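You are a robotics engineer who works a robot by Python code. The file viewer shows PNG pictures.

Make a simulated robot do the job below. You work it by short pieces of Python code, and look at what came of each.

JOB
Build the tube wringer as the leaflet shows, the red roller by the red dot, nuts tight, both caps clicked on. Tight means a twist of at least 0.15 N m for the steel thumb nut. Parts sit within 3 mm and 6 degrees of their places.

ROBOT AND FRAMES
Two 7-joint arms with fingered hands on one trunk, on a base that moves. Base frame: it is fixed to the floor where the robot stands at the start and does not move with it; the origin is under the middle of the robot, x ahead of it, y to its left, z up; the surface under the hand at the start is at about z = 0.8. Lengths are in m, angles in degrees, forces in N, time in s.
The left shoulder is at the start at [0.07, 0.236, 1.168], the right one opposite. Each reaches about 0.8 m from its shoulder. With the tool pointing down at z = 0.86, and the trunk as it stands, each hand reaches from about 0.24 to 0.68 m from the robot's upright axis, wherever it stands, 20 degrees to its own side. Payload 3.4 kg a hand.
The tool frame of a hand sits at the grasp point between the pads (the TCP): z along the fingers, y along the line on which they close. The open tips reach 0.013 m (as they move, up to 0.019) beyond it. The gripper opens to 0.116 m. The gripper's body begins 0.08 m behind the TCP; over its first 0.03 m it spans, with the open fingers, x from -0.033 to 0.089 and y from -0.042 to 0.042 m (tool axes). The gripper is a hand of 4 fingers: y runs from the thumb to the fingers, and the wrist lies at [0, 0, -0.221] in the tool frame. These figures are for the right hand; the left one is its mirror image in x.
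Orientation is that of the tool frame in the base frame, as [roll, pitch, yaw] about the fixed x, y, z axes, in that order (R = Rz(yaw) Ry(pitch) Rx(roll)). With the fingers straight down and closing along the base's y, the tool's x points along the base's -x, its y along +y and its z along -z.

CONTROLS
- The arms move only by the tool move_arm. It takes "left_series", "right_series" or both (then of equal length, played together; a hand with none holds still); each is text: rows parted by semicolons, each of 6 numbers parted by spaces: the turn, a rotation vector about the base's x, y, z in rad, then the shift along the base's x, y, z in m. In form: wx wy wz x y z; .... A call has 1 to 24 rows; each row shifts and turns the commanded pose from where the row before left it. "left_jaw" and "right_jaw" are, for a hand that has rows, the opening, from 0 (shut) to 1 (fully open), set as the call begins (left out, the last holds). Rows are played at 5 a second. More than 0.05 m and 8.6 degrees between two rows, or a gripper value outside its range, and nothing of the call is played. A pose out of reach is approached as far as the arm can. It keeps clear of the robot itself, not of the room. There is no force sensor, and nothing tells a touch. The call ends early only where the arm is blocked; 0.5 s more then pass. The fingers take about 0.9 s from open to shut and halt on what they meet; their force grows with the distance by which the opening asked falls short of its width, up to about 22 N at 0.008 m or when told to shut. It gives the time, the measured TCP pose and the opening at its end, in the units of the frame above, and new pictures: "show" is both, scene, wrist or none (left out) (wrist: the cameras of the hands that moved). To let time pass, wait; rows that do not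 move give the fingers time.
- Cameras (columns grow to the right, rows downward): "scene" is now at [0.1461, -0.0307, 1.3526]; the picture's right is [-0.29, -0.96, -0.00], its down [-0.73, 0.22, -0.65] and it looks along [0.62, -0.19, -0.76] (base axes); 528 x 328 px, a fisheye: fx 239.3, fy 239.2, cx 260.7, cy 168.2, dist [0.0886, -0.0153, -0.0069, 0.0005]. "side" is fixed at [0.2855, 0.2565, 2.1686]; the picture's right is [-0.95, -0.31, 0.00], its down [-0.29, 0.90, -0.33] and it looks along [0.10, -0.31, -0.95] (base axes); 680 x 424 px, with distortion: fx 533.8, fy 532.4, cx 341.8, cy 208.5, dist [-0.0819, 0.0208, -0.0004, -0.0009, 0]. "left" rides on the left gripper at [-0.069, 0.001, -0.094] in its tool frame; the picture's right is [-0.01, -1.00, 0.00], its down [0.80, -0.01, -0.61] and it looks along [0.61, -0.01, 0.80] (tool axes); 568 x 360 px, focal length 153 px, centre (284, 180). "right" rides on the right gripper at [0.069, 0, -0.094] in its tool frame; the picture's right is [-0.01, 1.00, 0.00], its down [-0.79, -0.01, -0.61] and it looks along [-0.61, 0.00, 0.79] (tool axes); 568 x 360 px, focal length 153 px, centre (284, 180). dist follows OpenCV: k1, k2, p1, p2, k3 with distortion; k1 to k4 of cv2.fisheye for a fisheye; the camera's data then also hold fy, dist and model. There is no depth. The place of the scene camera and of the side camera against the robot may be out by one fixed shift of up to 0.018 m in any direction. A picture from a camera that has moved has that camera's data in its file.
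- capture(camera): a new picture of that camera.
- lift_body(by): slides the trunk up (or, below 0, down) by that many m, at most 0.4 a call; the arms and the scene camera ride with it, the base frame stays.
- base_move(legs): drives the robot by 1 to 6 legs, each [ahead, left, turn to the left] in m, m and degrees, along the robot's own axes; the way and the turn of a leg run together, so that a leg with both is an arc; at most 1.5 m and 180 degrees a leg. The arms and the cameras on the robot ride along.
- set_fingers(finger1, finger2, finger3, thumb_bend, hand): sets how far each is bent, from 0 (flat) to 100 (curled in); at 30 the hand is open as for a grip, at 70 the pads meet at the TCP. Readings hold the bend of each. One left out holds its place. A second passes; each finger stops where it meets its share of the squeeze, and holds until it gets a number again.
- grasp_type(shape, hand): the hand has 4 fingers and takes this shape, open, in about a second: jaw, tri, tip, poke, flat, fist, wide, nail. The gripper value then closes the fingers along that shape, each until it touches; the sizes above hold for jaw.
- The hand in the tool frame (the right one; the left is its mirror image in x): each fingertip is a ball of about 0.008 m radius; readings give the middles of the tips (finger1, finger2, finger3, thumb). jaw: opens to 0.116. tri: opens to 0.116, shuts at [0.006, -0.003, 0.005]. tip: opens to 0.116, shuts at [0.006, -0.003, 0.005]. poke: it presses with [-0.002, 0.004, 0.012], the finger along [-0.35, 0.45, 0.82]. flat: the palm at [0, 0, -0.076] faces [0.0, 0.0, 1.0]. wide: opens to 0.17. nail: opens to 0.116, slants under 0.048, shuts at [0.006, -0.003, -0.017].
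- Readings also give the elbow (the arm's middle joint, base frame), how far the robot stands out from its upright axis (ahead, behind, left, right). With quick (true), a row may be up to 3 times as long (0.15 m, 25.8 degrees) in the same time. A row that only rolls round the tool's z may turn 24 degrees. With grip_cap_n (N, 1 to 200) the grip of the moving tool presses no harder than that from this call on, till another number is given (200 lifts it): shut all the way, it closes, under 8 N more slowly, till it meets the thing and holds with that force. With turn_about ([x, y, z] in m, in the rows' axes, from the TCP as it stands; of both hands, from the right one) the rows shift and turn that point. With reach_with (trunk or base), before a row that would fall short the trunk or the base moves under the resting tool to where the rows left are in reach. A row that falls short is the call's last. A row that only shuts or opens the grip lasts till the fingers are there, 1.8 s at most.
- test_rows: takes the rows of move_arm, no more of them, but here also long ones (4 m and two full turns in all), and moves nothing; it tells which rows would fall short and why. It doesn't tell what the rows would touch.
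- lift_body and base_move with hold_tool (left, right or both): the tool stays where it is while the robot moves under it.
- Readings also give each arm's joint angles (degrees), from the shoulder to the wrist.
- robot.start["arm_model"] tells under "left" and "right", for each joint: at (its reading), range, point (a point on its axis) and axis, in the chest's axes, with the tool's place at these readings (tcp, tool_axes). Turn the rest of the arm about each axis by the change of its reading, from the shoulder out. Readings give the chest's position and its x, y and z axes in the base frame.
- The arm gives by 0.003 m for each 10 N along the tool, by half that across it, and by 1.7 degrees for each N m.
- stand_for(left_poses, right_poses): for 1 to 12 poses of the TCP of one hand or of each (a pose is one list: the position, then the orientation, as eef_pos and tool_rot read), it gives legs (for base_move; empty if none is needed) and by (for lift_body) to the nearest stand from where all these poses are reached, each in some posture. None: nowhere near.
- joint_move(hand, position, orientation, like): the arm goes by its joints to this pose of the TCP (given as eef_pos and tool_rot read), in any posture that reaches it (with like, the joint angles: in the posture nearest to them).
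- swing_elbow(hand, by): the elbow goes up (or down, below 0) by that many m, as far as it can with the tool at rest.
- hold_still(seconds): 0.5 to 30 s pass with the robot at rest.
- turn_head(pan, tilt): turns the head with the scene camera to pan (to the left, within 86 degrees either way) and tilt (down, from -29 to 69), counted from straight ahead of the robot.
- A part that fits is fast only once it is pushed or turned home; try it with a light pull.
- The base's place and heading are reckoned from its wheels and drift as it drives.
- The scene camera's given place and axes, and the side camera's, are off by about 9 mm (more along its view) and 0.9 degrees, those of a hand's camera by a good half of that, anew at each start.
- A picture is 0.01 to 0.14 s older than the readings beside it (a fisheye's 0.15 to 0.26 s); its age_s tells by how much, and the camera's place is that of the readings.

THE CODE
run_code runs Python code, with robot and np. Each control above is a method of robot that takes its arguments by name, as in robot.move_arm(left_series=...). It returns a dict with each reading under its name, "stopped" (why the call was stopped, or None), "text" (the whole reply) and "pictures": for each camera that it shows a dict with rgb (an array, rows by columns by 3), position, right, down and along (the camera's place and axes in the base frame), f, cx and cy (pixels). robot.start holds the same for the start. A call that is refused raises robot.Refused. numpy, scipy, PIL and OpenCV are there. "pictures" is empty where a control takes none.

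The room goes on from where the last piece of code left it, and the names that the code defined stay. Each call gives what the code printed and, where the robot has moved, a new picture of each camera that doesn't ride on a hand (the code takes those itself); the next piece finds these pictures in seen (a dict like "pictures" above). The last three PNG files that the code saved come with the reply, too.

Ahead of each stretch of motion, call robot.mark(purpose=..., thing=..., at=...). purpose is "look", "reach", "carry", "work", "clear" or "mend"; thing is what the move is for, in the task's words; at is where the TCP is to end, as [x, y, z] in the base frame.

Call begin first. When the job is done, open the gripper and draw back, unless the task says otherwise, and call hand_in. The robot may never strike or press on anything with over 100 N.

Request:
begin()

```text
The code runs in /workdir/runs/start0.
time: 0.0
left_eef_pos: [0.4691, -0.069, 1.1445]
left_tool_rot: [179.9, 0.0, 180.0]
left_gripper_width: 0.1159
left_shape: jaw
left_bend: [30.0, 30.0, 30.0, 30.0]
left_fingertips: [[-0.0185, 0.0657, 0.0045], [0.0191, 0.0659, 0.0051], [0.0194, -0.0669, 0.0055], [-0.0193, -0.0665, 0.0052]]
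left_joint angles: [111.1, -5.3, -80.8, 55.9, -76.0, 107.2, -24.9]
left_elbow: [0.3201, 0.1817, 1.2685]
right_eef_pos: [0.347, -0.3995, 1.1067]
right_tool_rot: [-180.0, -0.1, -180.0]
right_gripper_width: 0.1157
right_shape: jaw
right_bend: [30.0, 30.0, 30.0, 30.0]
right_fingertips: [[0.019, 0.0659, 0.0049], [-0.019, 0.0656, 0.0055], [-0.019, -0.0665, 0.0049], [0.0193, -0.0662, 0.0049]]
right_joint angles: [22.4, 111.2, -3.2, 115.8, -63.2, 98.9, 113.1]
right_elbow: [0.0563, -0.4915, 1.2673]
trunk travel left (down, up): [-0.675, 0.265]
robot x, y, heading: [0.0003, -0.0015, 0.1]
stands out: [0.565, 0.263, 0.291, 0.566]
chest position: [0.0025, -0.0027, 1.1681]
chest axes: [[1.0, 0.0, -0.0023], [0.0, 1.0, 0.0018], [0.0023, -0.0018, 1.0]]
head pan, tilt: [-16.9, 49.6]
at 0 s; pictures: scene, side
```

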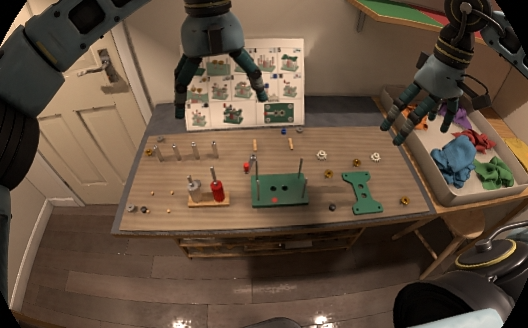

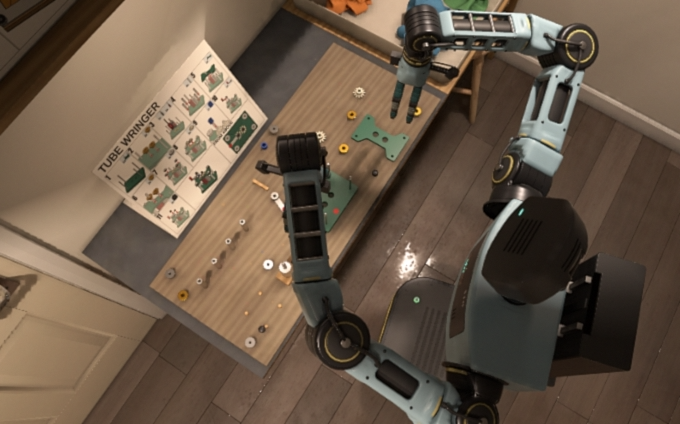

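```python
import numpy as np, cv2, os, json
from PIL import Image
print(robot.start.keys())
print(robot.start['arm_model'])
P={}
for c in ['scene','side','left','right']:
    r=robot.capture(camera=c)
    print(r['text'])
    for k,v in r['pictures'].items():
        P[k]=v
        print(k,{a:b for a,b in v.items() if a!='rgb'})
def save(img,name,s=1,box=None):
    im=Image.fromarray(np.asarray(img).astype(np.uint8))
    if box: im=im.crop(box)
    if s!=1: im=im.resize((int(im.width*s),int(im.height*s)),Image.BICUBIC)
    im.save(name)
save(P['left']['rgb'],'l.png',2.5)
save(P['right']['rgb'],'r.png',2.5)
save(P['scene']['rgb'],'s.png',4,(100,20,460,250))
```

```text
dict_keys(['stopped', 'text', 'time', 'left_eef_pos', 'left_tool_rot', 'left_gripper_width', 'left_shape', 'left_bend', 'left_fingertips', 'left_joint angles', 'left_elbow', 'right_eef_pos', 'right_tool_rot', 'right_gripper_width', 'right_shape', 'right_bend', 'right_fingertips', 'right_joint angles', 'right_elbow', 'trunk travel left (down, up)', 'robot x, y, heading', 'stands out', 'chest position', 'chest axes', 'head pan, tilt', 'pictures', 'arm_model'])
{'left': {'at': [111.14, -5.34, -80.84, 55.88, -75.96, 107.2, -24.95], 'range': [[-66.0, 170.0], [-23.0, 147.0], [-147.0, 147.0], [2.0, 144.0], [-164.0, 164.0], [-115.0, 115.0], [-172.0, 172.0]], 'point': [[0.0674, 0.1713, -0.0001], [0.0674, 0.2382, -0.0002], [0.1435, 0.2306, 0.0295], [0.317, 0.1848, 0.102], [0.3804, 0.1143, 0.1378], [0.4633, -0.0642, 0.1995], [0.4635, -0.0644, 0.1445]], 'axis': [[0.0, -1.0, 0.0018], [-0.3627, 0.0017, 0.9319], [-0.9279, 0.0923, -0.3613], [0.3443, -0.1602, -0.9251], [-0.4019, 0.8654, -0.2994], [0.9067, 0.4218, 0.0021], [-0.0035, 0.0026, 1.0]], 'slides': [False, False, False, False, False, False, False], 'tcp': [0.4641,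 -0.0648, -0.0219], 'tool_axes': [[-1.0, 0.0, -0.0035], [0.0, 1.0, -0.0026], [0.0035, -0.0026, -1.0]]}, 'right': {'at': [22.45, 111.2, -3.15, 115.84, -63.22, 98.87, 113.1], 'range': [[-66.0, 170.0], [-23.0, 147.0], [-147.0, 147.0], [2.0, 144.0], [-164.0, 164.0], [-115.0, 115.0], [-172.0, 172.0]], 'point': [[0.0674, -0.1671, 0.0005], [0.0674, -0.234, 0.0007], [0.056, -0.3104, 0.0282], [0.0564, -0.4893, 0.1021], [0.1527, -0.4759, 0.1301], [0.3401, -0.3957, 0.1624], [0.3403, -0.3958, 0.1074]], 'axis': [[0.0, -1.0, 0.0018], [-0.9234, -0.0007, -0.3839], [-0.1389, -0.9317, 0.3357], [-0.3066, 0.3627, 0.88], [0.908, 0.3887, 0.1562], [-0.393, 0.9195, -0.0039], [0.0034, -0.0028, -1.0]], 'slides': [False, False, False, False, False, False, False], 'tcp': [0.3409, -0.3963, -0.0591], 'tool_axes': [[-1.0, -0.0007, -0.0034], [-0.0006, 1.0, -0.0028], [0.0034, -0.0028, -1.0]]}}
taken
scene {'position': array([ 0.1461, -0.0307,  1.3526]), 'right': array([-0.2904, -0.9569, -0.0011]), 'down': array([-0.7305,  0.2224, -0.6457]), 'along': array([ 0.6181, -0.1867, -0.7636]), 'f': 239.3, 'cx': 260.7, 'cy': 168.2, 'fy': 239.2, 'dist': array([ 0.0886, -0.0153, -0.0069,  0.0005]), 'model': 'fisheye', 'age_s': 0.222}
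taken
side {'position': array([0.2855, 0.2565, 2.1686]), 'right': array([-0.9506, -0.3104,  0.    ]), 'down': array([-0.2935,  0.8988, -0.3255]), 'along': array([ 0.101 , -0.3094, -0.9455]), 'f': 533.8, 'cx': 341.8, 'cy': 208.5, 'fy': 532.4, 'dist': array([-0.0819,  0.0208, -0.0004, -0.0009,  0.    ]), 'model': 'radial', 'age_s': 0.026}
taken
left {'position': array([ 0.5398, -0.0688,  1.2372]), 'right': array([ 9.9e-03, -1.0e+00, -7.0e-04]), 'down': array([-0.7942, -0.0084,  0.6076]), 'along': array([-0.6076, -0.0055, -0.7943]), 'f': 152.8, 'cx': 284.0, 'cy': 180.0, 'age_s': 0.041}
taken
right {'position': array([ 0.2774, -0.3996,  1.1992]), 'right': array([9.e-03, 1.e+00, 9.e-04]), 'down': array([ 0.7963, -0.0078,  0.6048]), 'along': array([ 0.6048, -0.0047, -0.7963]), 'f': 152.8, 'cx': 284.0, 'cy': 180.0, 'age_s': 0.021}
at 0 s; pictures: l.png, r.png, s.png
```

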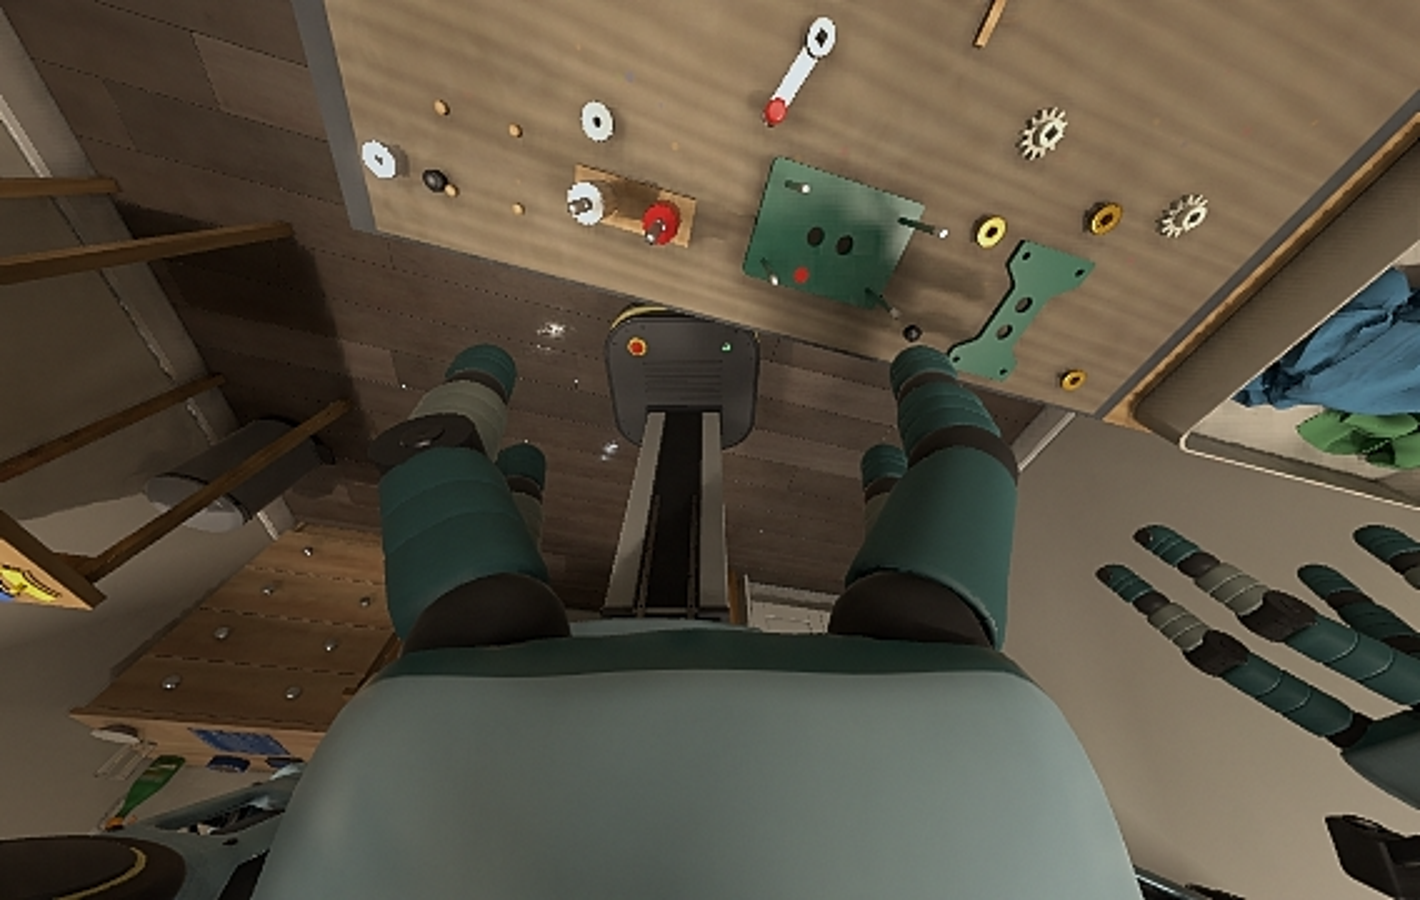

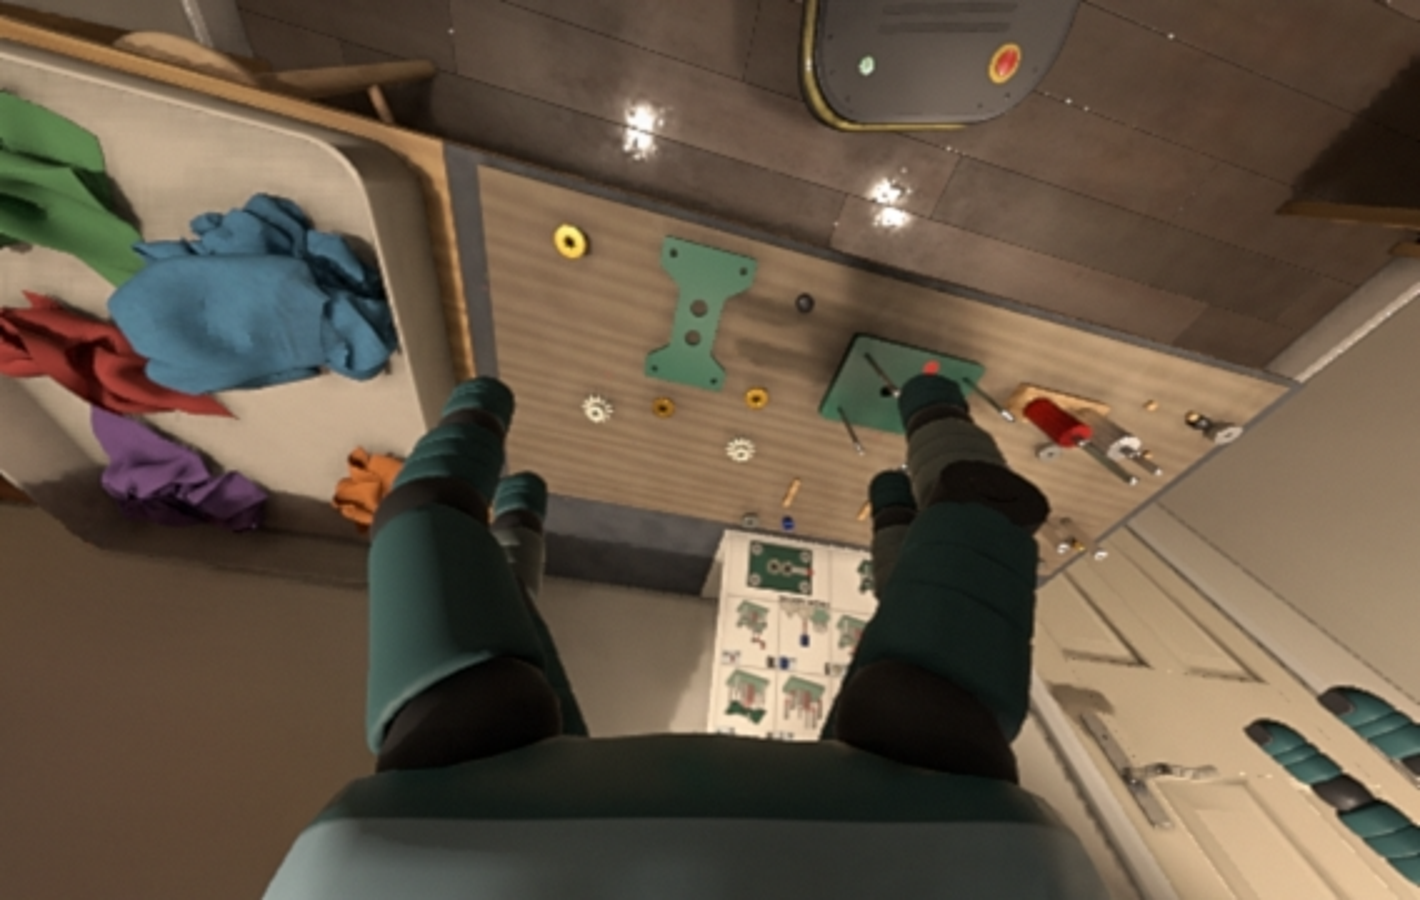

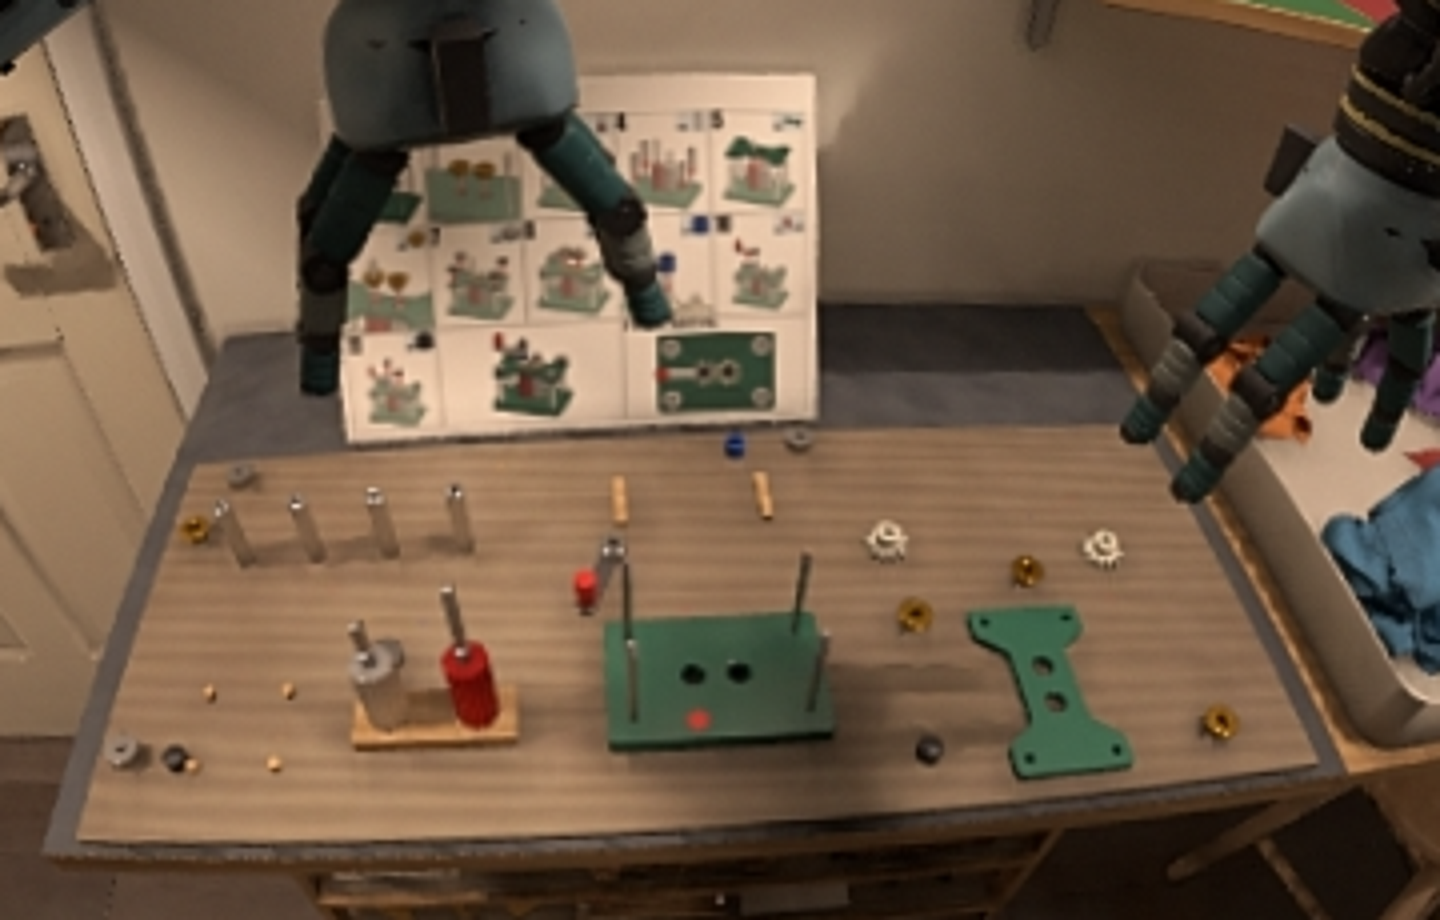

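```python
def cap(c,n=1):
    ims=[]
    for i in range(n):
        p=robot.capture(camera=c)['pictures'][c]
        ims.append(p['rgb'].astype(float))
    p=dict(p); p['rgb']=np.mean(ims,0).round().astype(np.uint8)
    return p
a=cap('side'); b=cap('side')
print(np.abs(a['rgb'].astype(int)-b['rgb']).mean())
P['side']=cap('side',6)
P['scene']=cap('scene',6)
P['left']=cap('left',4);P['right']=cap('right',4)
P0=dict(P)
im=Image.fromarray(P['side']['rgb']).crop((70,20,300,260)).resize((230*6,240*6),Image.BICUBIC).rotate(-47,Image.BICUBIC)
im.save('a.png')
save(P['side']['rgb'],'b.png',4,(130,30,470,390))
```

```text
0.8068026267110617
at 0 s; pictures: a.png, b.png
```

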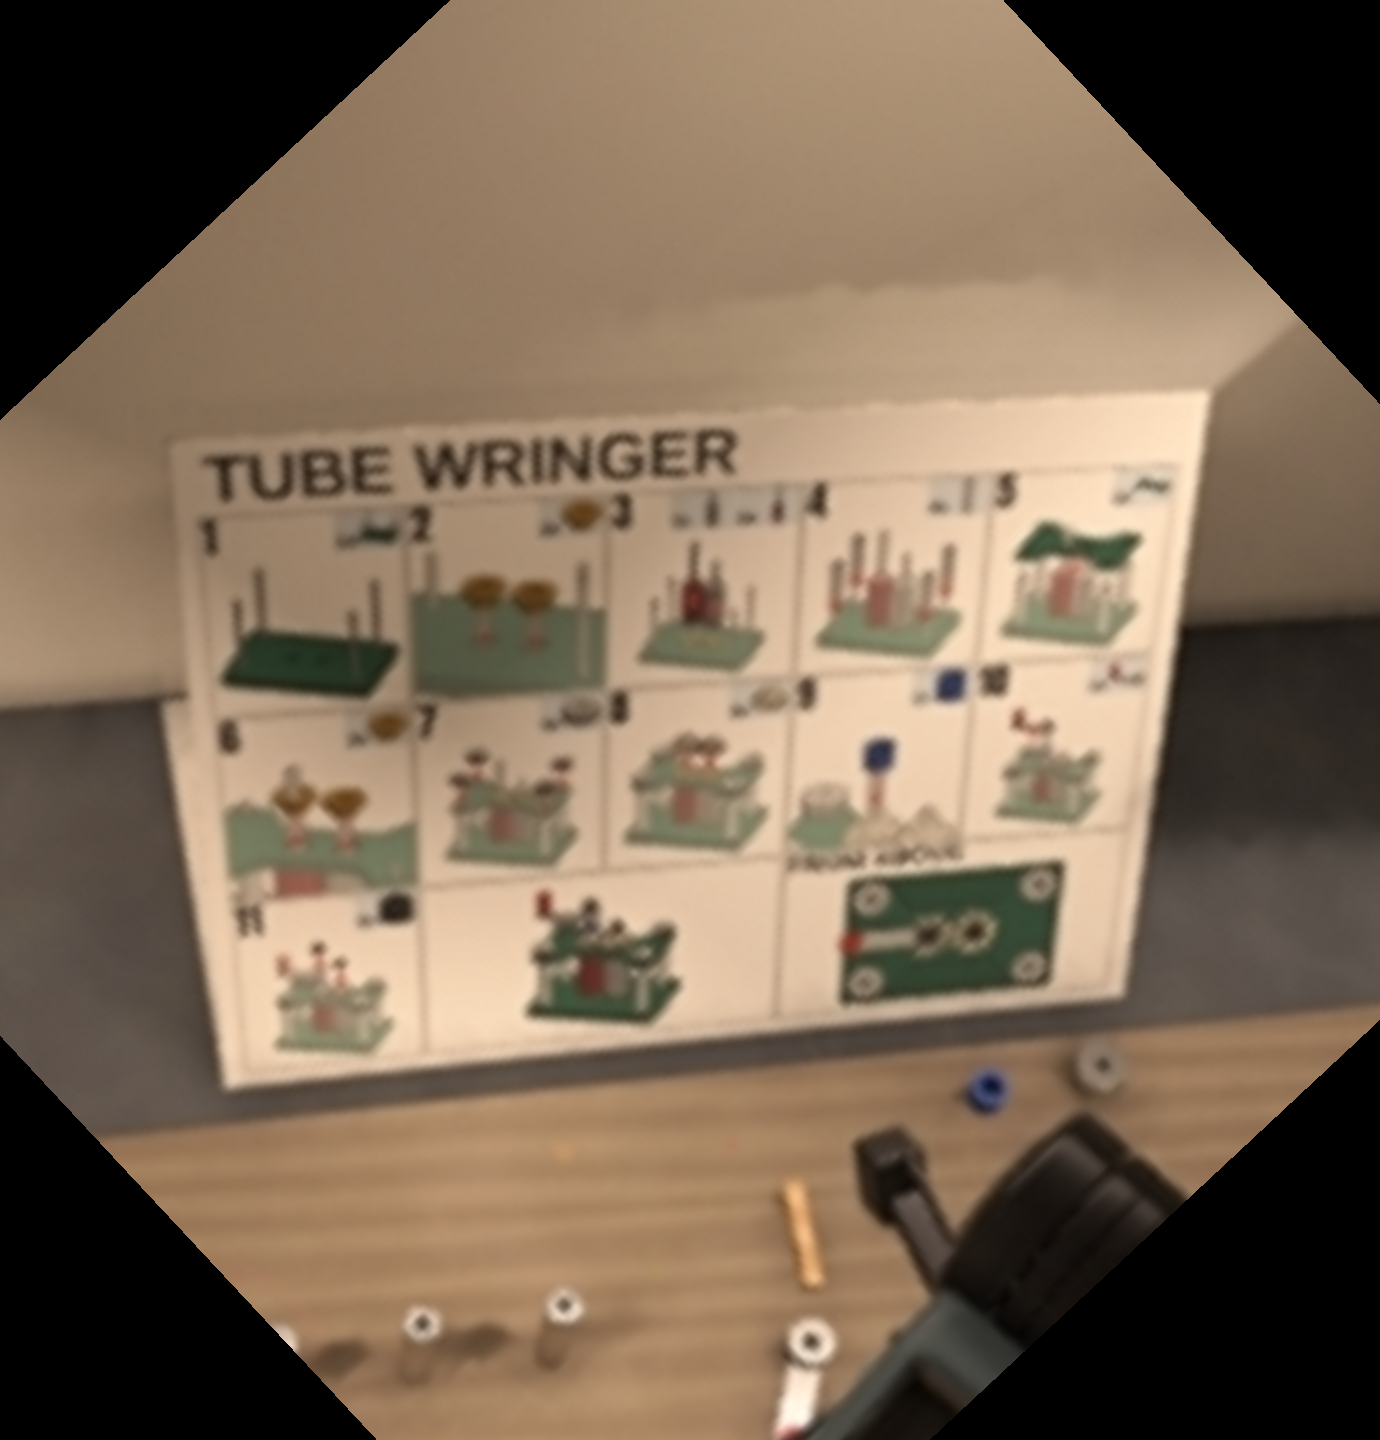

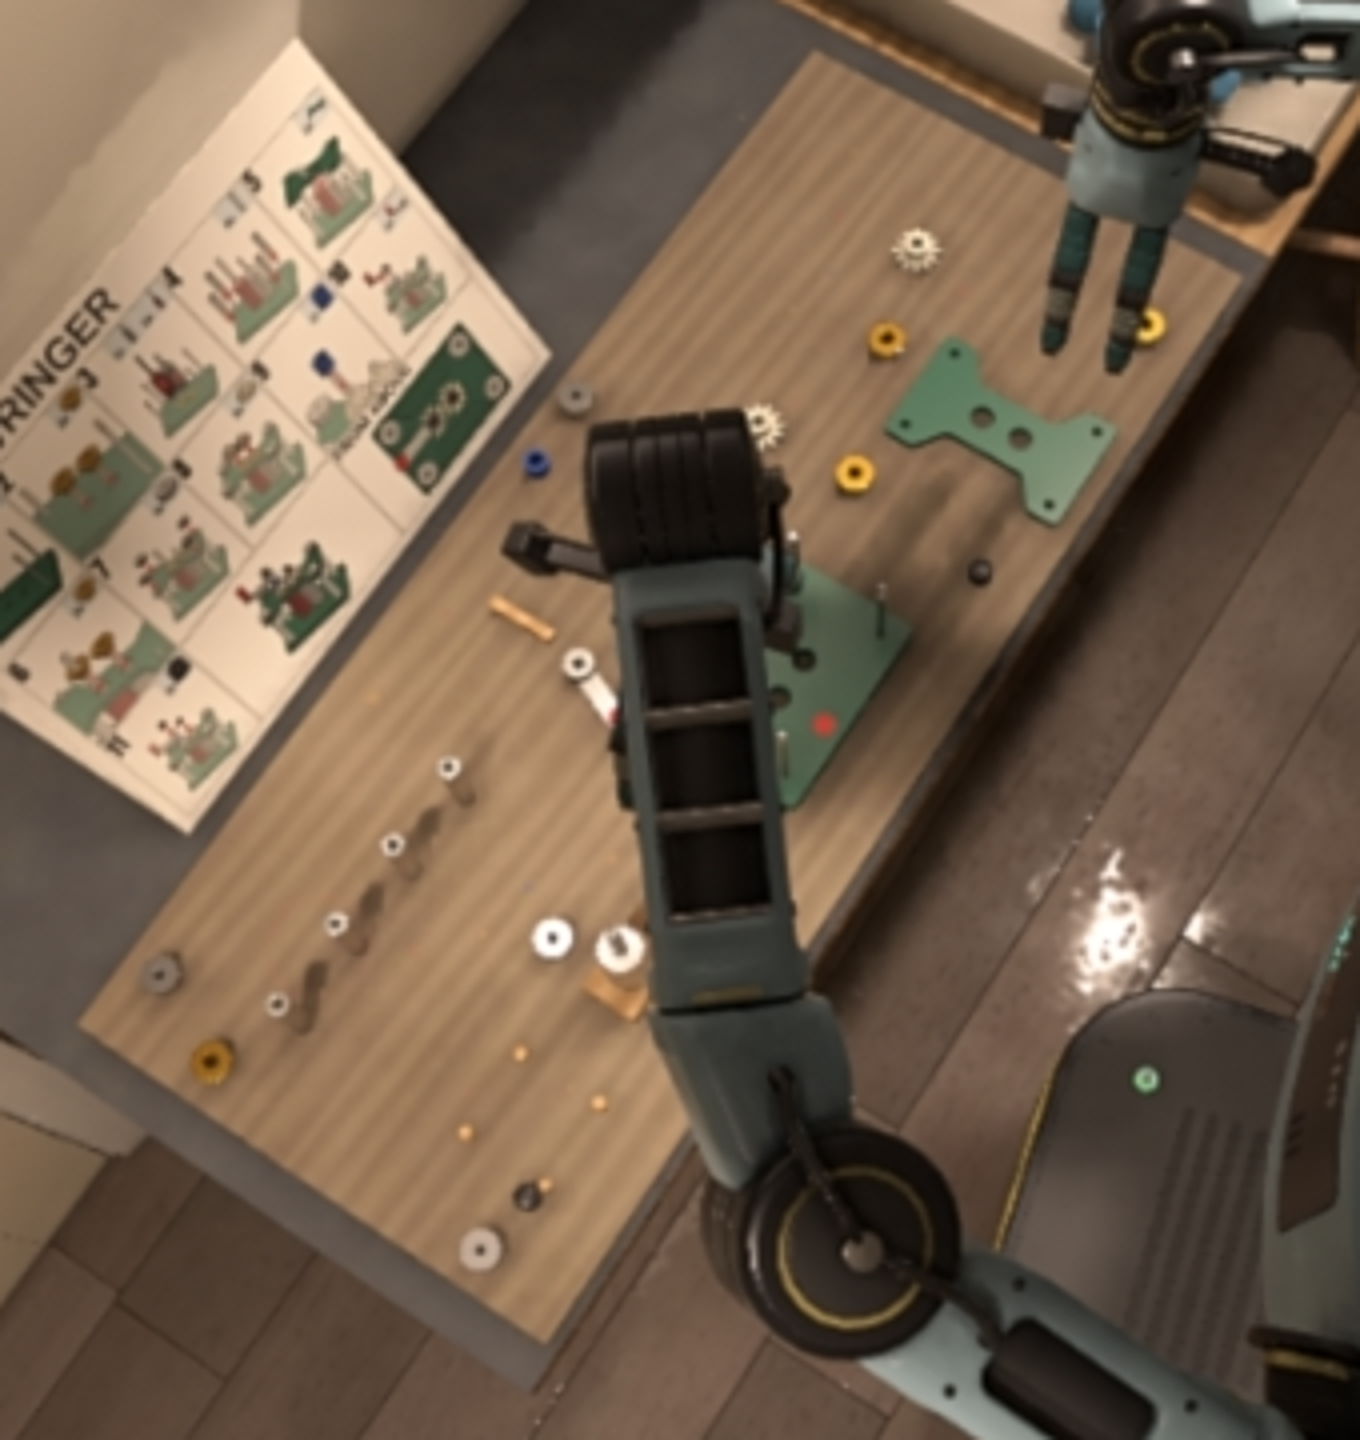

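```python
from scipy.spatial.transform import Rotation as Rot
from scipy.optimize import least_squares
np.set_printoptions(precision=4,suppress=True,linewidth=160)
def camR(p):
    M=np.array([p['right'],p['down'],p['along']],float).T
    u,s,vt=np.linalg.svd(M); return u@vt
def proj(p,X):
    X=np.atleast_2d(np.asarray(X,float))
    c=(X-p['position'])@camR(p)
    x=c[:,0]/c[:,2]; y=c[:,1]/c[:,2]
    m=p.get('model')
    if m=='fisheye':
        r=np.hypot(c[:,0],c[:,1])+1e-12; th=np.arctan2(r,c[:,2]); k=p['dist']
        td=th*(1+k[0]*th**2+k[1]*th**4+k[2]*th**6+k[3]*th**8)
        x=c[:,0]/r*td; y=c[:,1]/r*td
    elif m=='radial':
        k=p['dist']; r2=x*x+y*y; g=1+k[0]*r2+k[1]*r2**2+k[4]*r2**3
        x,y=x*g+2*k[2]*x*y+k[3]*(r2+2*x*x), y*g+k[2]*(r2+2*y*y)+2*k[3]*x*y
    return np.stack([x*p['f']+p['cx'],y*p.get('fy',p['f'])+p['cy']],1)
def ray(p,uv):
    uv=np.atleast_2d(np.asarray(uv,float))
    K=np.array([[p['f'],0,p['cx']],[0,p.get('fy',p['f']),p['cy']],[0,0,1]])
    m=p.get('model')
    if m=='fisheye': n=cv2.fisheye.undistortPoints(uv.reshape(-1,1,2),K,np.array(p['dist'])).reshape(-1,2)
    elif m=='radial': n=cv2.undistortPoints(uv.reshape(-1,1,2),K,np.array(p['dist'])).reshape(-1,2)
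    else: n=(uv-[p['cx'],p['cy']])/p['f']
    d=np.c_[n,np.ones(len(n))]@camR(p).T
    return d/np.linalg.norm(d,axis=1,keepdims=True)
def onz(p,uv,z):
    d=ray(p,uv); t=(z-p['position'][2])/d[:,2]
    return (p['position']+d*t[:,None]).squeeze()
def tri(obs):
    A=np.zeros((3,3));b=np.zeros(3)
    for p,uv in obs:
        d=ray(p,uv)[0]; M=np.eye(3)-np.outer(d,d); A+=M; b+=M@p['position']
    X=np.linalg.solve(A,b)
    return X,[np.round(proj(p,X)[0]-uv,1).tolist() for p,uv in obs]
def ortho(p,z,x0,x1,y0,y1,res=0.0006,grid=0.05):
    # picture: up = +x, left = +y
    xs=np.arange(x1,x0,-res); ys=np.arange(y1,y0,-res)
    XX,YY=np.meshgrid(xs,ys,indexing='ij')
    uv=proj(p,np.stack([XX.ravel(),YY.ravel(),np.full(XX.size,z)],1)).astype(np.float32)
    im=cv2.remap(p['rgb'],uv[:,0].reshape(XX.shape),uv[:,1].reshape(XX.shape),cv2.INTER_CUBIC)
    im=np.ascontiguousarray(im)
    if grid:
        for x in np.arange(np.ceil(x0/grid)*grid,x1,grid):
            r=int(round((x1-x)/res)); cv2.line(im,(0,r),(12,r),(255,255,0),1); cv2.putText(im,'%.3f'%x,(14,r+4),0,0.4,(255,255,0),1)
        for y in np.arange(np.ceil(y0/grid)*grid,y1,grid):
            c=int(round((y1-y)/res)); cv2.line(im,(c,0),(c,12),(255,255,0),1); cv2.putText(im,'%.3f'%y,(c-18,24),0,0.4,(255,255,0),1)
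    return im
S=lambda u,v:(P0['scene'],np.array([100+(u+.5)/4-.5,20+(v+.5)/4-.5]))
D=lambda u,v:(P0['side'],np.array([130+(u+.5)/4-.5,30+(v+.5)/4-.5]))
L=lambda u,v:(P0['left'],np.array([(u+.5)/2.5-.5,(v+.5)/2.5-.5]))
Rr=lambda u,v:(P0['right'],np.array([(u+.5)/2.5-.5,(v+.5)/2.5-.5]))
obs={
'dot':[S(698,719),D(824,724),L(801,275),Rr(931,369)],
'bushA':[S(914,612),D(854,473),L(991,231),Rr(757,398)],
'bushB':[S(1026,567),D(886,339),L(1105,217),Rr(663,408)],
'bushC':[S(1219,719),D(1146,324),L(1073,379),Rr(570,241)],
'bushD':[S(195,526),D(211,1061)],
'gearA':[S(887,534),D(760,420),L(1049,131),Rr(740,452)],
'gearB':[S(1104,542),D(917,243),L(1193,215),Rr(595,411)],
'capA':[S(930,744),D(980,570),L(912,332),Rr(805,302)],
'capB':[S(175,754),D(527,1195),L(433,180)],
'nutA':[S(797,436),D(575,396),Rr(750,521)],
'nutB':[S(240,472),D(160,974)],
'nutC':[S(120,748),D(480,1249),L(379,159)],
'nutD':[D(552,938),L(597,121),Rr(1049,453)],
'blue':[S(735,440),D(537,461),Rr(788,524)],
'sp1':[S(456,489),D(448,767)],'sp2':[S(375,492),D(392,845)],'sp3':[S(295,500),D(335,923)],'sp4':[S(221,504),D(276,1004)],
'crankhub':[S(613,546),D(578,663),L(821,37)],
'knob':[S(585,578),L(776,110)],
'redtop':[S(448,592),L(650,238),Rr(1134,481)],
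'greytop':[S(356,626),L(574,208),Rr(1159,472)],
'plate_h1':[S(1043,664),D(983,416),L(1023,304),Rr(693,338)],
'plate_h2':[S(1056,701),D(1021,437),L(1005,331),Rr(699,308)],
'plate_c1':[S(984,622),D(905,424),L(1026,256),Rr(714,381)],
'plate_c2':[S(1064,616),D(954,353),L(1079,273),Rr(654,369)],
'plate_c3':[S(1117,750),D(1097,431),L(1001,372),Rr(674,253)],
'plate_c4':[S(1029,758),D(1049,504),L(957,360),Rr(745,272)],
'holeL':[S(692,673),D(779,696),L(816,236)],
'holeR':[S(738,671),D(804,659),L(844,244)],
'studFL':[S(626,565),L(805,188)],'studFR':[S(806,556),L(943,233),Rr(861,452)],'studNL':[S(632,645),L(774,280),Rr(1010,417)],'studNR':[S(825,635),L(894,315),Rr(897,395)],
}
for k,o in obs.items():
    X,e=tri(o); print(k,X,e)
save(ortho(P0['side'],0.8,0.2,0.85,-0.6,0.35,0.0007),'a.png')
save(ortho(P0['scene'],0.8,0.2,0.85,-0.6,0.35,0.0007),'b.png')
save(ortho(P0['left'],0.8,0.2,0.85,-0.6,0.35,0.0007),'c.png')
```

```text
dot [ 0.4499 -0.1649  0.8313] [[2.4, 1.8], [-3.5, 1.0], [2.6, -0.3], [2.9, -0.8]]
bushA [ 0.4886 -0.3446  0.8252] [[2.7, 2.7], [-3.7, 2.0], [4.9, -0.2], [1.8, 0.1]]
bushB [ 0.5009 -0.4509  0.8239] [[2.5, 3.2], [-4.1, 2.3], [7.2, -0.2], [1.6, -0.0]]
bushC [ 0.3314 -0.5214  0.8207] [[2.7, 3.6], [-5.2, 2.3], [4.9, 0.9], [0.8, -0.6]]
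bushD [0.7376 0.1655 0.8366] [[0.2, -0.2], [0.1, 0.3]]
gearA [ 0.5627 -0.3602  0.8272] [[2.9, 2.6], [-3.7, 2.7], [7.1, -1.3], [1.9, 0.1]]
gearB [ 0.5032 -0.5299  0.8261] [[2.6, 3.0], [-4.2, 2.8], [7.7, -0.0], [1.0, 0.1]]
capA [ 0.387  -0.305   0.8196] [[2.3, 3.5], [-4.4, 1.6], [3.8, 0.7], [1.8, 0.1]]
capB [0.5224 0.1779 0.8301] [[1.1, 1.1], [-0.7, -0.9], [-2.2, 0.0]]
nutA [ 0.6902 -0.3423  0.8287] [[3.6, 1.4], [-2.5, 1.3], [1.3, 1.1]]
nutB [0.7897 0.1258 0.8388] [[0.5, -0.4], [0.1, 0.8]]
nutC [0.5374 0.218  0.8302] [[1.2, 1.1], [-0.4, -0.7], [-2.8, -0.5]]
nutD [0.5656 0.0209 0.8246] [[-0.8, -0.1], [1.8, -1.4], [1.9, -1.0]]
blue [ 0.6969 -0.2875  0.8301] [[3.3, 1.8], [-2.3, 1.0], [1.4, 1.4]]
sp1 [ 0.649  -0.047   0.8949] [[0.8, -0.5], [-0.1, 1.1]]
sp2 [0.6636 0.0103 0.8949] [[0.5, -0.4], [0.0, 0.7]]
sp3 [0.6789 0.0679 0.8914] [[0.8, -0.6], [0.1, 1.1]]
sp4 [0.695  0.1251 0.8893] [[0.5, -0.4], [0.1, 0.7]]
crankhub [ 0.6077 -0.1488  0.8471] [[0.8, -0.7], [-0.7, 2.3], [1.9, 0.6]]
knob [ 0.5686 -0.1161  0.8624] [[0.0, -0.0], [-0.0, -0.0]]
redtop [ 0.5016 -0.0283  0.9512] [[1.7, 0.6], [-0.6, -2.7], [2.8, -0.2]]
greytop [0.5154 0.028  0.924 ] [[2.0, 0.7], [-1.5, -2.6], [2.4, -0.2]]
plate_h1 [ 0.4192 -0.4151  0.8214] [[2.3, 3.0], [-4.6, 2.2], [5.3, 0.7], [1.3, -0.5]]
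plate_h2 [ 0.3895 -0.4086  0.8205] [[2.5, 2.8], [-4.6, 2.0], [4.3, 0.7], [1.2, -0.7]]
plate_c1 [ 0.4672 -0.3927  0.822 ] [[2.5, 2.6], [-3.8, 2.1], [5.5, -0.2], [1.7, -0.5]]
plate_c2 [ 0.4521 -0.4566  0.8218] [[2.7, 2.8], [-4.2, 2.2], [6.2, -0.1], [1.7, -0.6]]
plate_c3 [ 0.3402 -0.4298  0.8196] [[2.3, 3.0], [-4.7, 2.2], [4.6, 0.5], [1.2, -1.4]]
plate_c4 [ 0.3562 -0.3654  0.8224] [[2.6, 2.6], [-4.6, 1.8], [3.4, 0.5], [1.5, -1.2]]
holeL [ 0.4805 -0.1675  0.8472] [[1.4, 0.2], [-3.1, 1.7], [1.3, 2.5]]
holeR [ 0.4739 -0.1968  0.845 ] [[1.2, 0.5], [-3.4, 2.1], [2.0, 2.5]]
studFL [ 0.5243 -0.1336  0.9172] [[0.1, -0.0], [-0.2, -0.0]]
studFR [ 0.5026 -0.2495  0.9054] [[1.5, 1.6], [3.2, -3.7], [2.7, -0.3]]
studNL [ 0.4665 -0.123   0.9057] [[1.3, 1.9], [1.3, -2.5], [2.8, 0.7]]
studNR [ 0.4403 -0.2325  0.9058] [[0.6, 1.9], [3.4, -2.6], [3.1, -0.3]]
at 0 s; pictures: a.png, b.png, c.png
```

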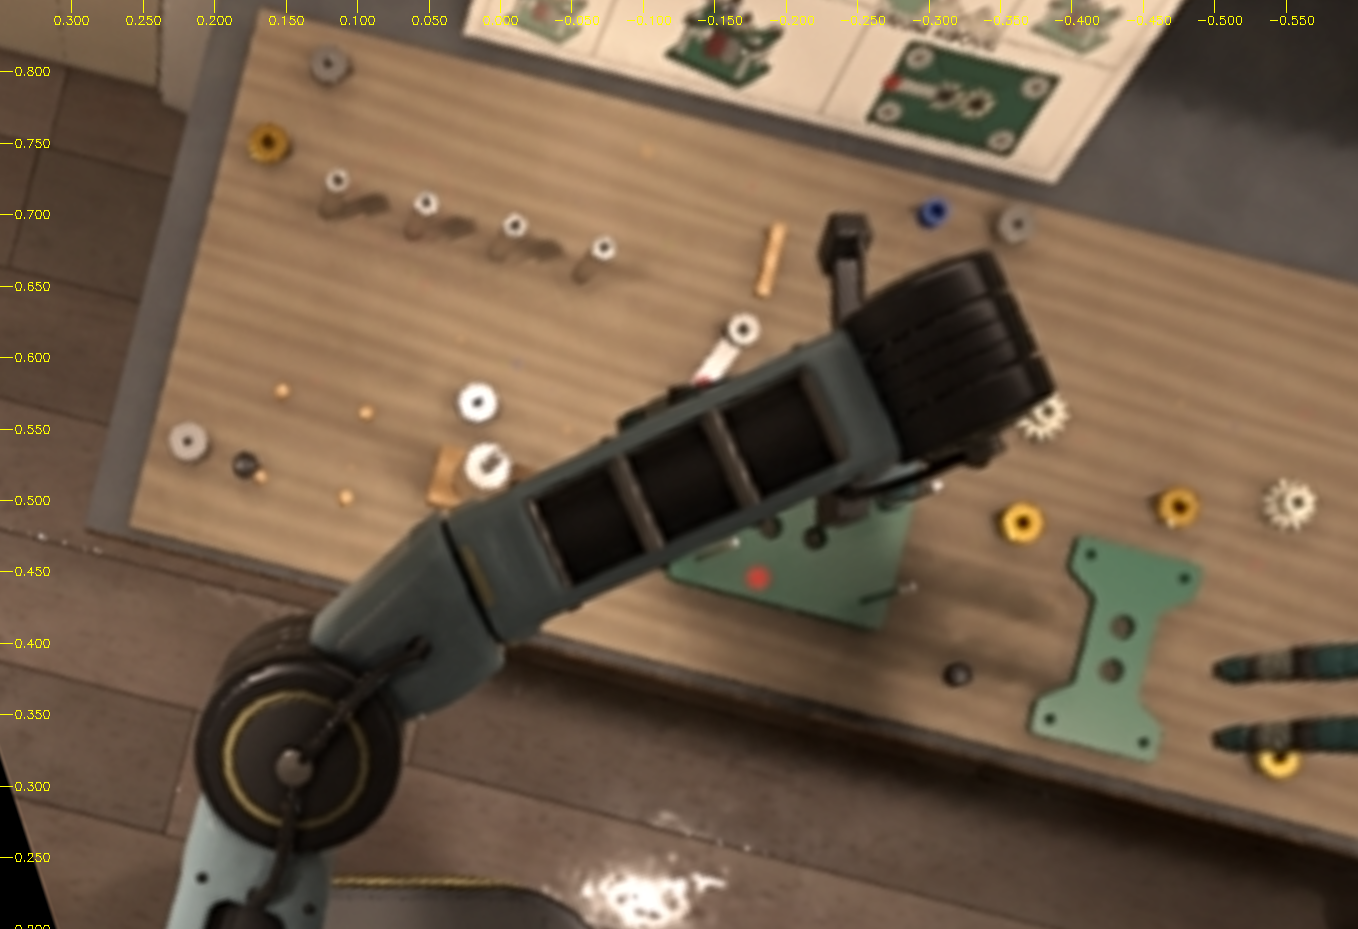

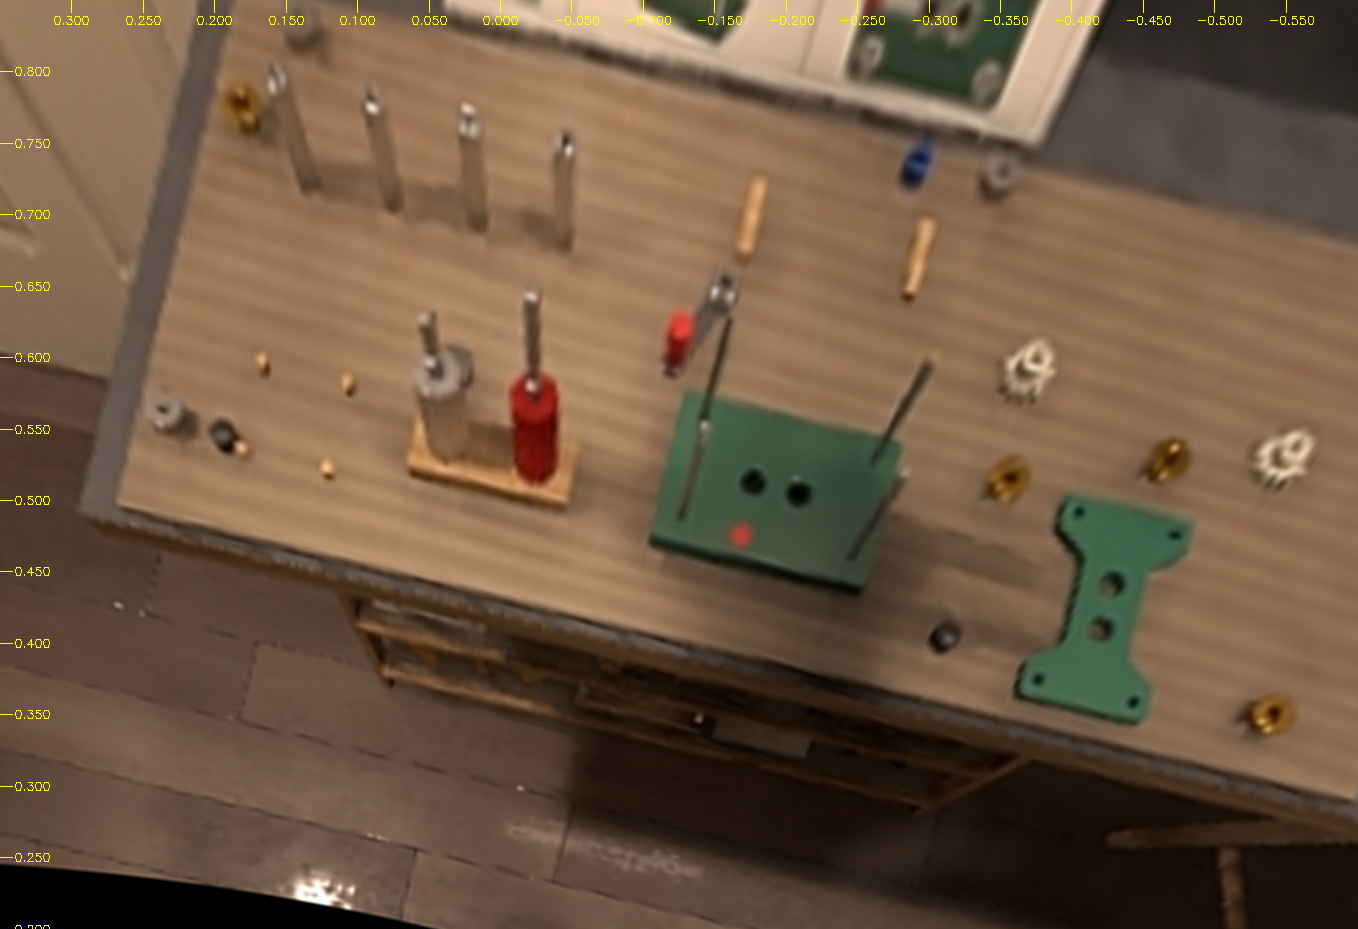

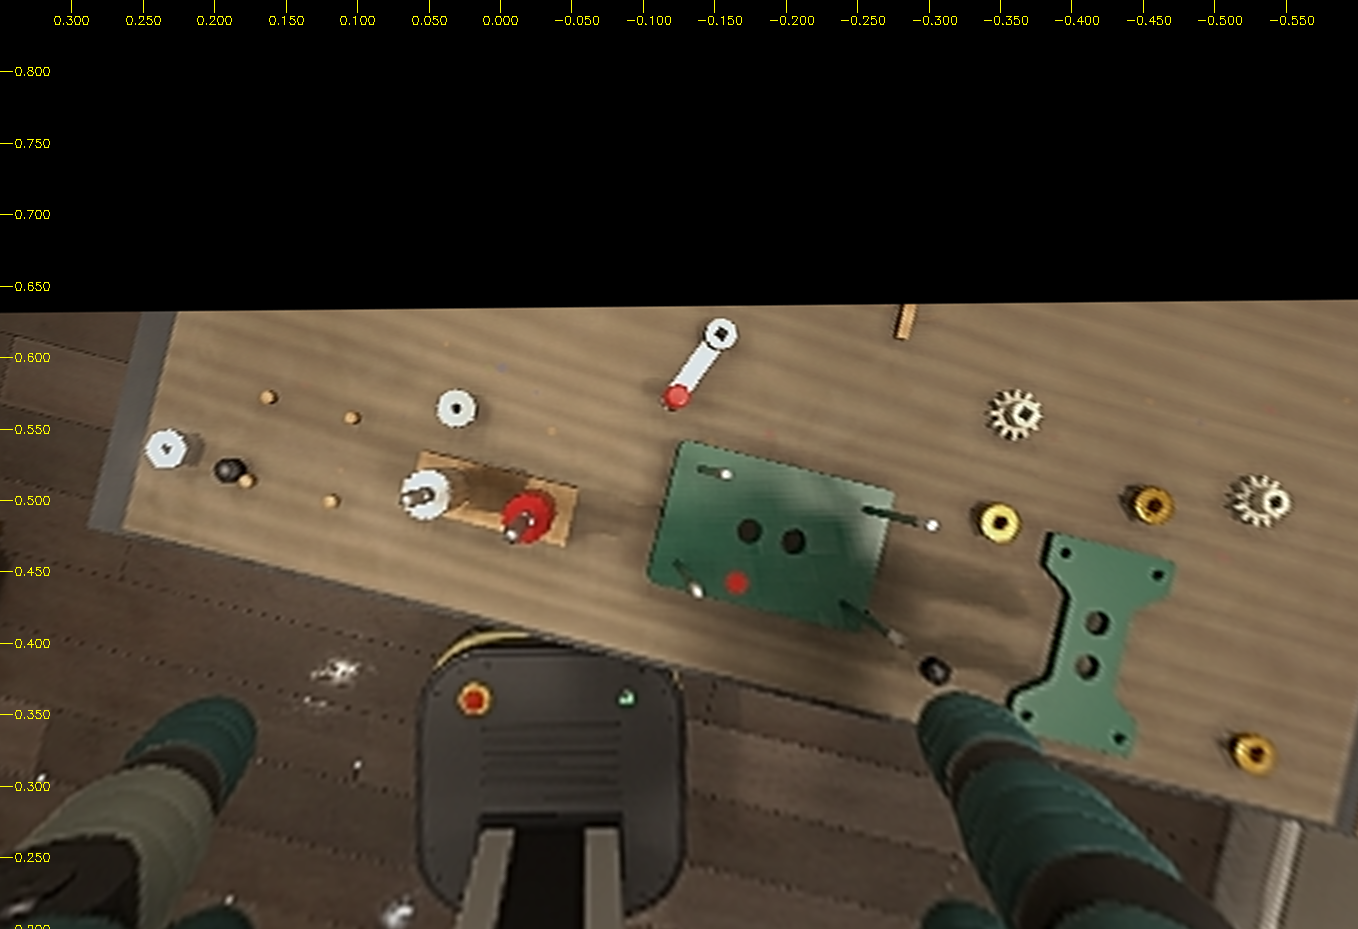

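```python
def Rrpy(rpy): return Rot.from_euler('xyz',rpy,degrees=True).as_matrix()
def rpy(R): return Rot.from_matrix(R).as_euler('xyz',degrees=True)
def Rz(a): return Rot.from_euler('z',a,degrees=True).as_matrix()
RD=Rrpy([180,0,180])
def down(yaw): return Rz(yaw)@RD
st=robot.start
print(st['left_eef_pos'],st['left_tool_rot'])
for h in ['left','right']:
    R=Rrpy(st[h+'_tool_rot']); t=np.array(st[h+'_eef_pos']); p=P0[h]
    print(h,R.T@(p['position']-t)); print(R.T@camR(p))
def view(p,box,s,draw=None):
    x0,y0,x1,y1=[int(round(b)) for b in box]
    M=np.array([[s,0,(-x0+.5)*s-.5],[0,s,(-y0+.5)*s-.5]])
    im=cv2.warpAffine(p['rgb'],M,(int((x1-x0)*s),int((y1-y0)*s)),flags=cv2.INTER_CUBIC)
    if draw:
        for X,col in draw:
            uv=proj(p,X); q=(uv-[x0,y0]+.5)*s-.5
            for a in q: cv2.circle(im,(int(round(a[0]*8)),int(round(a[1]*8))),8,col,-1,cv2.LINE_AA,3)
    return im
def circ(c,r,n=(0,0,1),N=48):
    n=np.array(n,float);n/=np.linalg.norm(n); a=np.cross(n,[0,1,0.01]);a/=np.linalg.norm(a);b=np.cross(n,a)
    t=np.linspace(0,2*np.pi,N,endpoint=False)
    return np.array(c)+r*(np.outer(np.cos(t),a)+np.outer(np.sin(t),b))
ims=[]
for h in ['left','right']:
    R=Rrpy(st[h+'_tool_rot']); t=np.array(st[h+'_eef_pos']); p=P0[h]
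    d=[(circ(t+R@np.array(f),0.008,t+R@np.array(f)-p['position']),(255,255,0)) for f in st[h+'_fingertips']]
    ims.append(view(p,(140,120,420,240),5,d))
save(np.vstack(ims),'a.png')
save(P0['scene']['rgb'],'b.png',2.7)
print(onz(P0['scene'],[(186,256),(345,251),(365,232),(176,240)],0))
print('base front', onz(P0['side'],[(385,330),(400,283),(425,277)],0.25))
print(tri([D(1146,1079),L(726,347),Rr(866,65)]))
print(tri([L(637,347),Rr(1005,63)]))
Xs={k:tri(o)[0] for k,o in obs.items()}
def pose(X,yaw): return list(map(float,X))+list(map(float,rpy(down(yaw))))
base=np.array([0.477,-0.182,0.9])
Lp=[pose(np.r_[Xs[k][:2],0.82],-14) for k in ['bushD','nutB','nutC']]+[pose(base,-14)]
Rp=[pose(np.r_[Xs[k][:2],0.82],-14) for k in ['bushC','nutA','blue','gearB']]+[pose(base,-14)]
print(robot.stand_for(left_poses=Lp,right_poses=Rp))
```

```text
[0.4691, -0.069, 1.1445] [179.9, 0.0, 180.0]
left [-0.0707  0.0004 -0.0927]
[[-0.01    0.7942  0.6076]
 [-0.9999 -0.0073 -0.0069]
 [-0.001  -0.6076  0.7942]]
right [ 0.0698 -0.0001 -0.0924]
[[-0.009  -0.7953 -0.6062]
 [ 1.     -0.0078 -0.0047]
 [-0.001  -0.6062  0.7953]]
[[ 0.7188  0.2587  0.    ]
 [ 0.4698 -0.6567  0.    ]
 [ 0.5371 -0.843   0.    ]
 [ 0.8377  0.3072  0.    ]]
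base front [[ 0.2033  0.0149  0.25  ]
 [ 0.2001 -0.164   0.25  ]
 [ 0.1191 -0.2135  0.25  ]]
(array([ 0.1357, -0.1199,  0.2452]), [[-2.6, 0.7], [1.0, -0.1], [0.9, -2.9]])
(array([0.1418, 0.122 , 0.2562]), [[0.4, -0.7], [1.4, -1.4]])
{'stopped': None, 'text': 'legs: [[0.3, 0.0, 0.0], [0.0, 0.0, -15.0]]\nby: 0.1', 'legs': [[0.3, 0.0, 0.0], [0.0, 0.0, -15.0]], 'by': 0.1, 'pictures': {}}
at 0 s; pictures: scene, side, a.png, b.png
```

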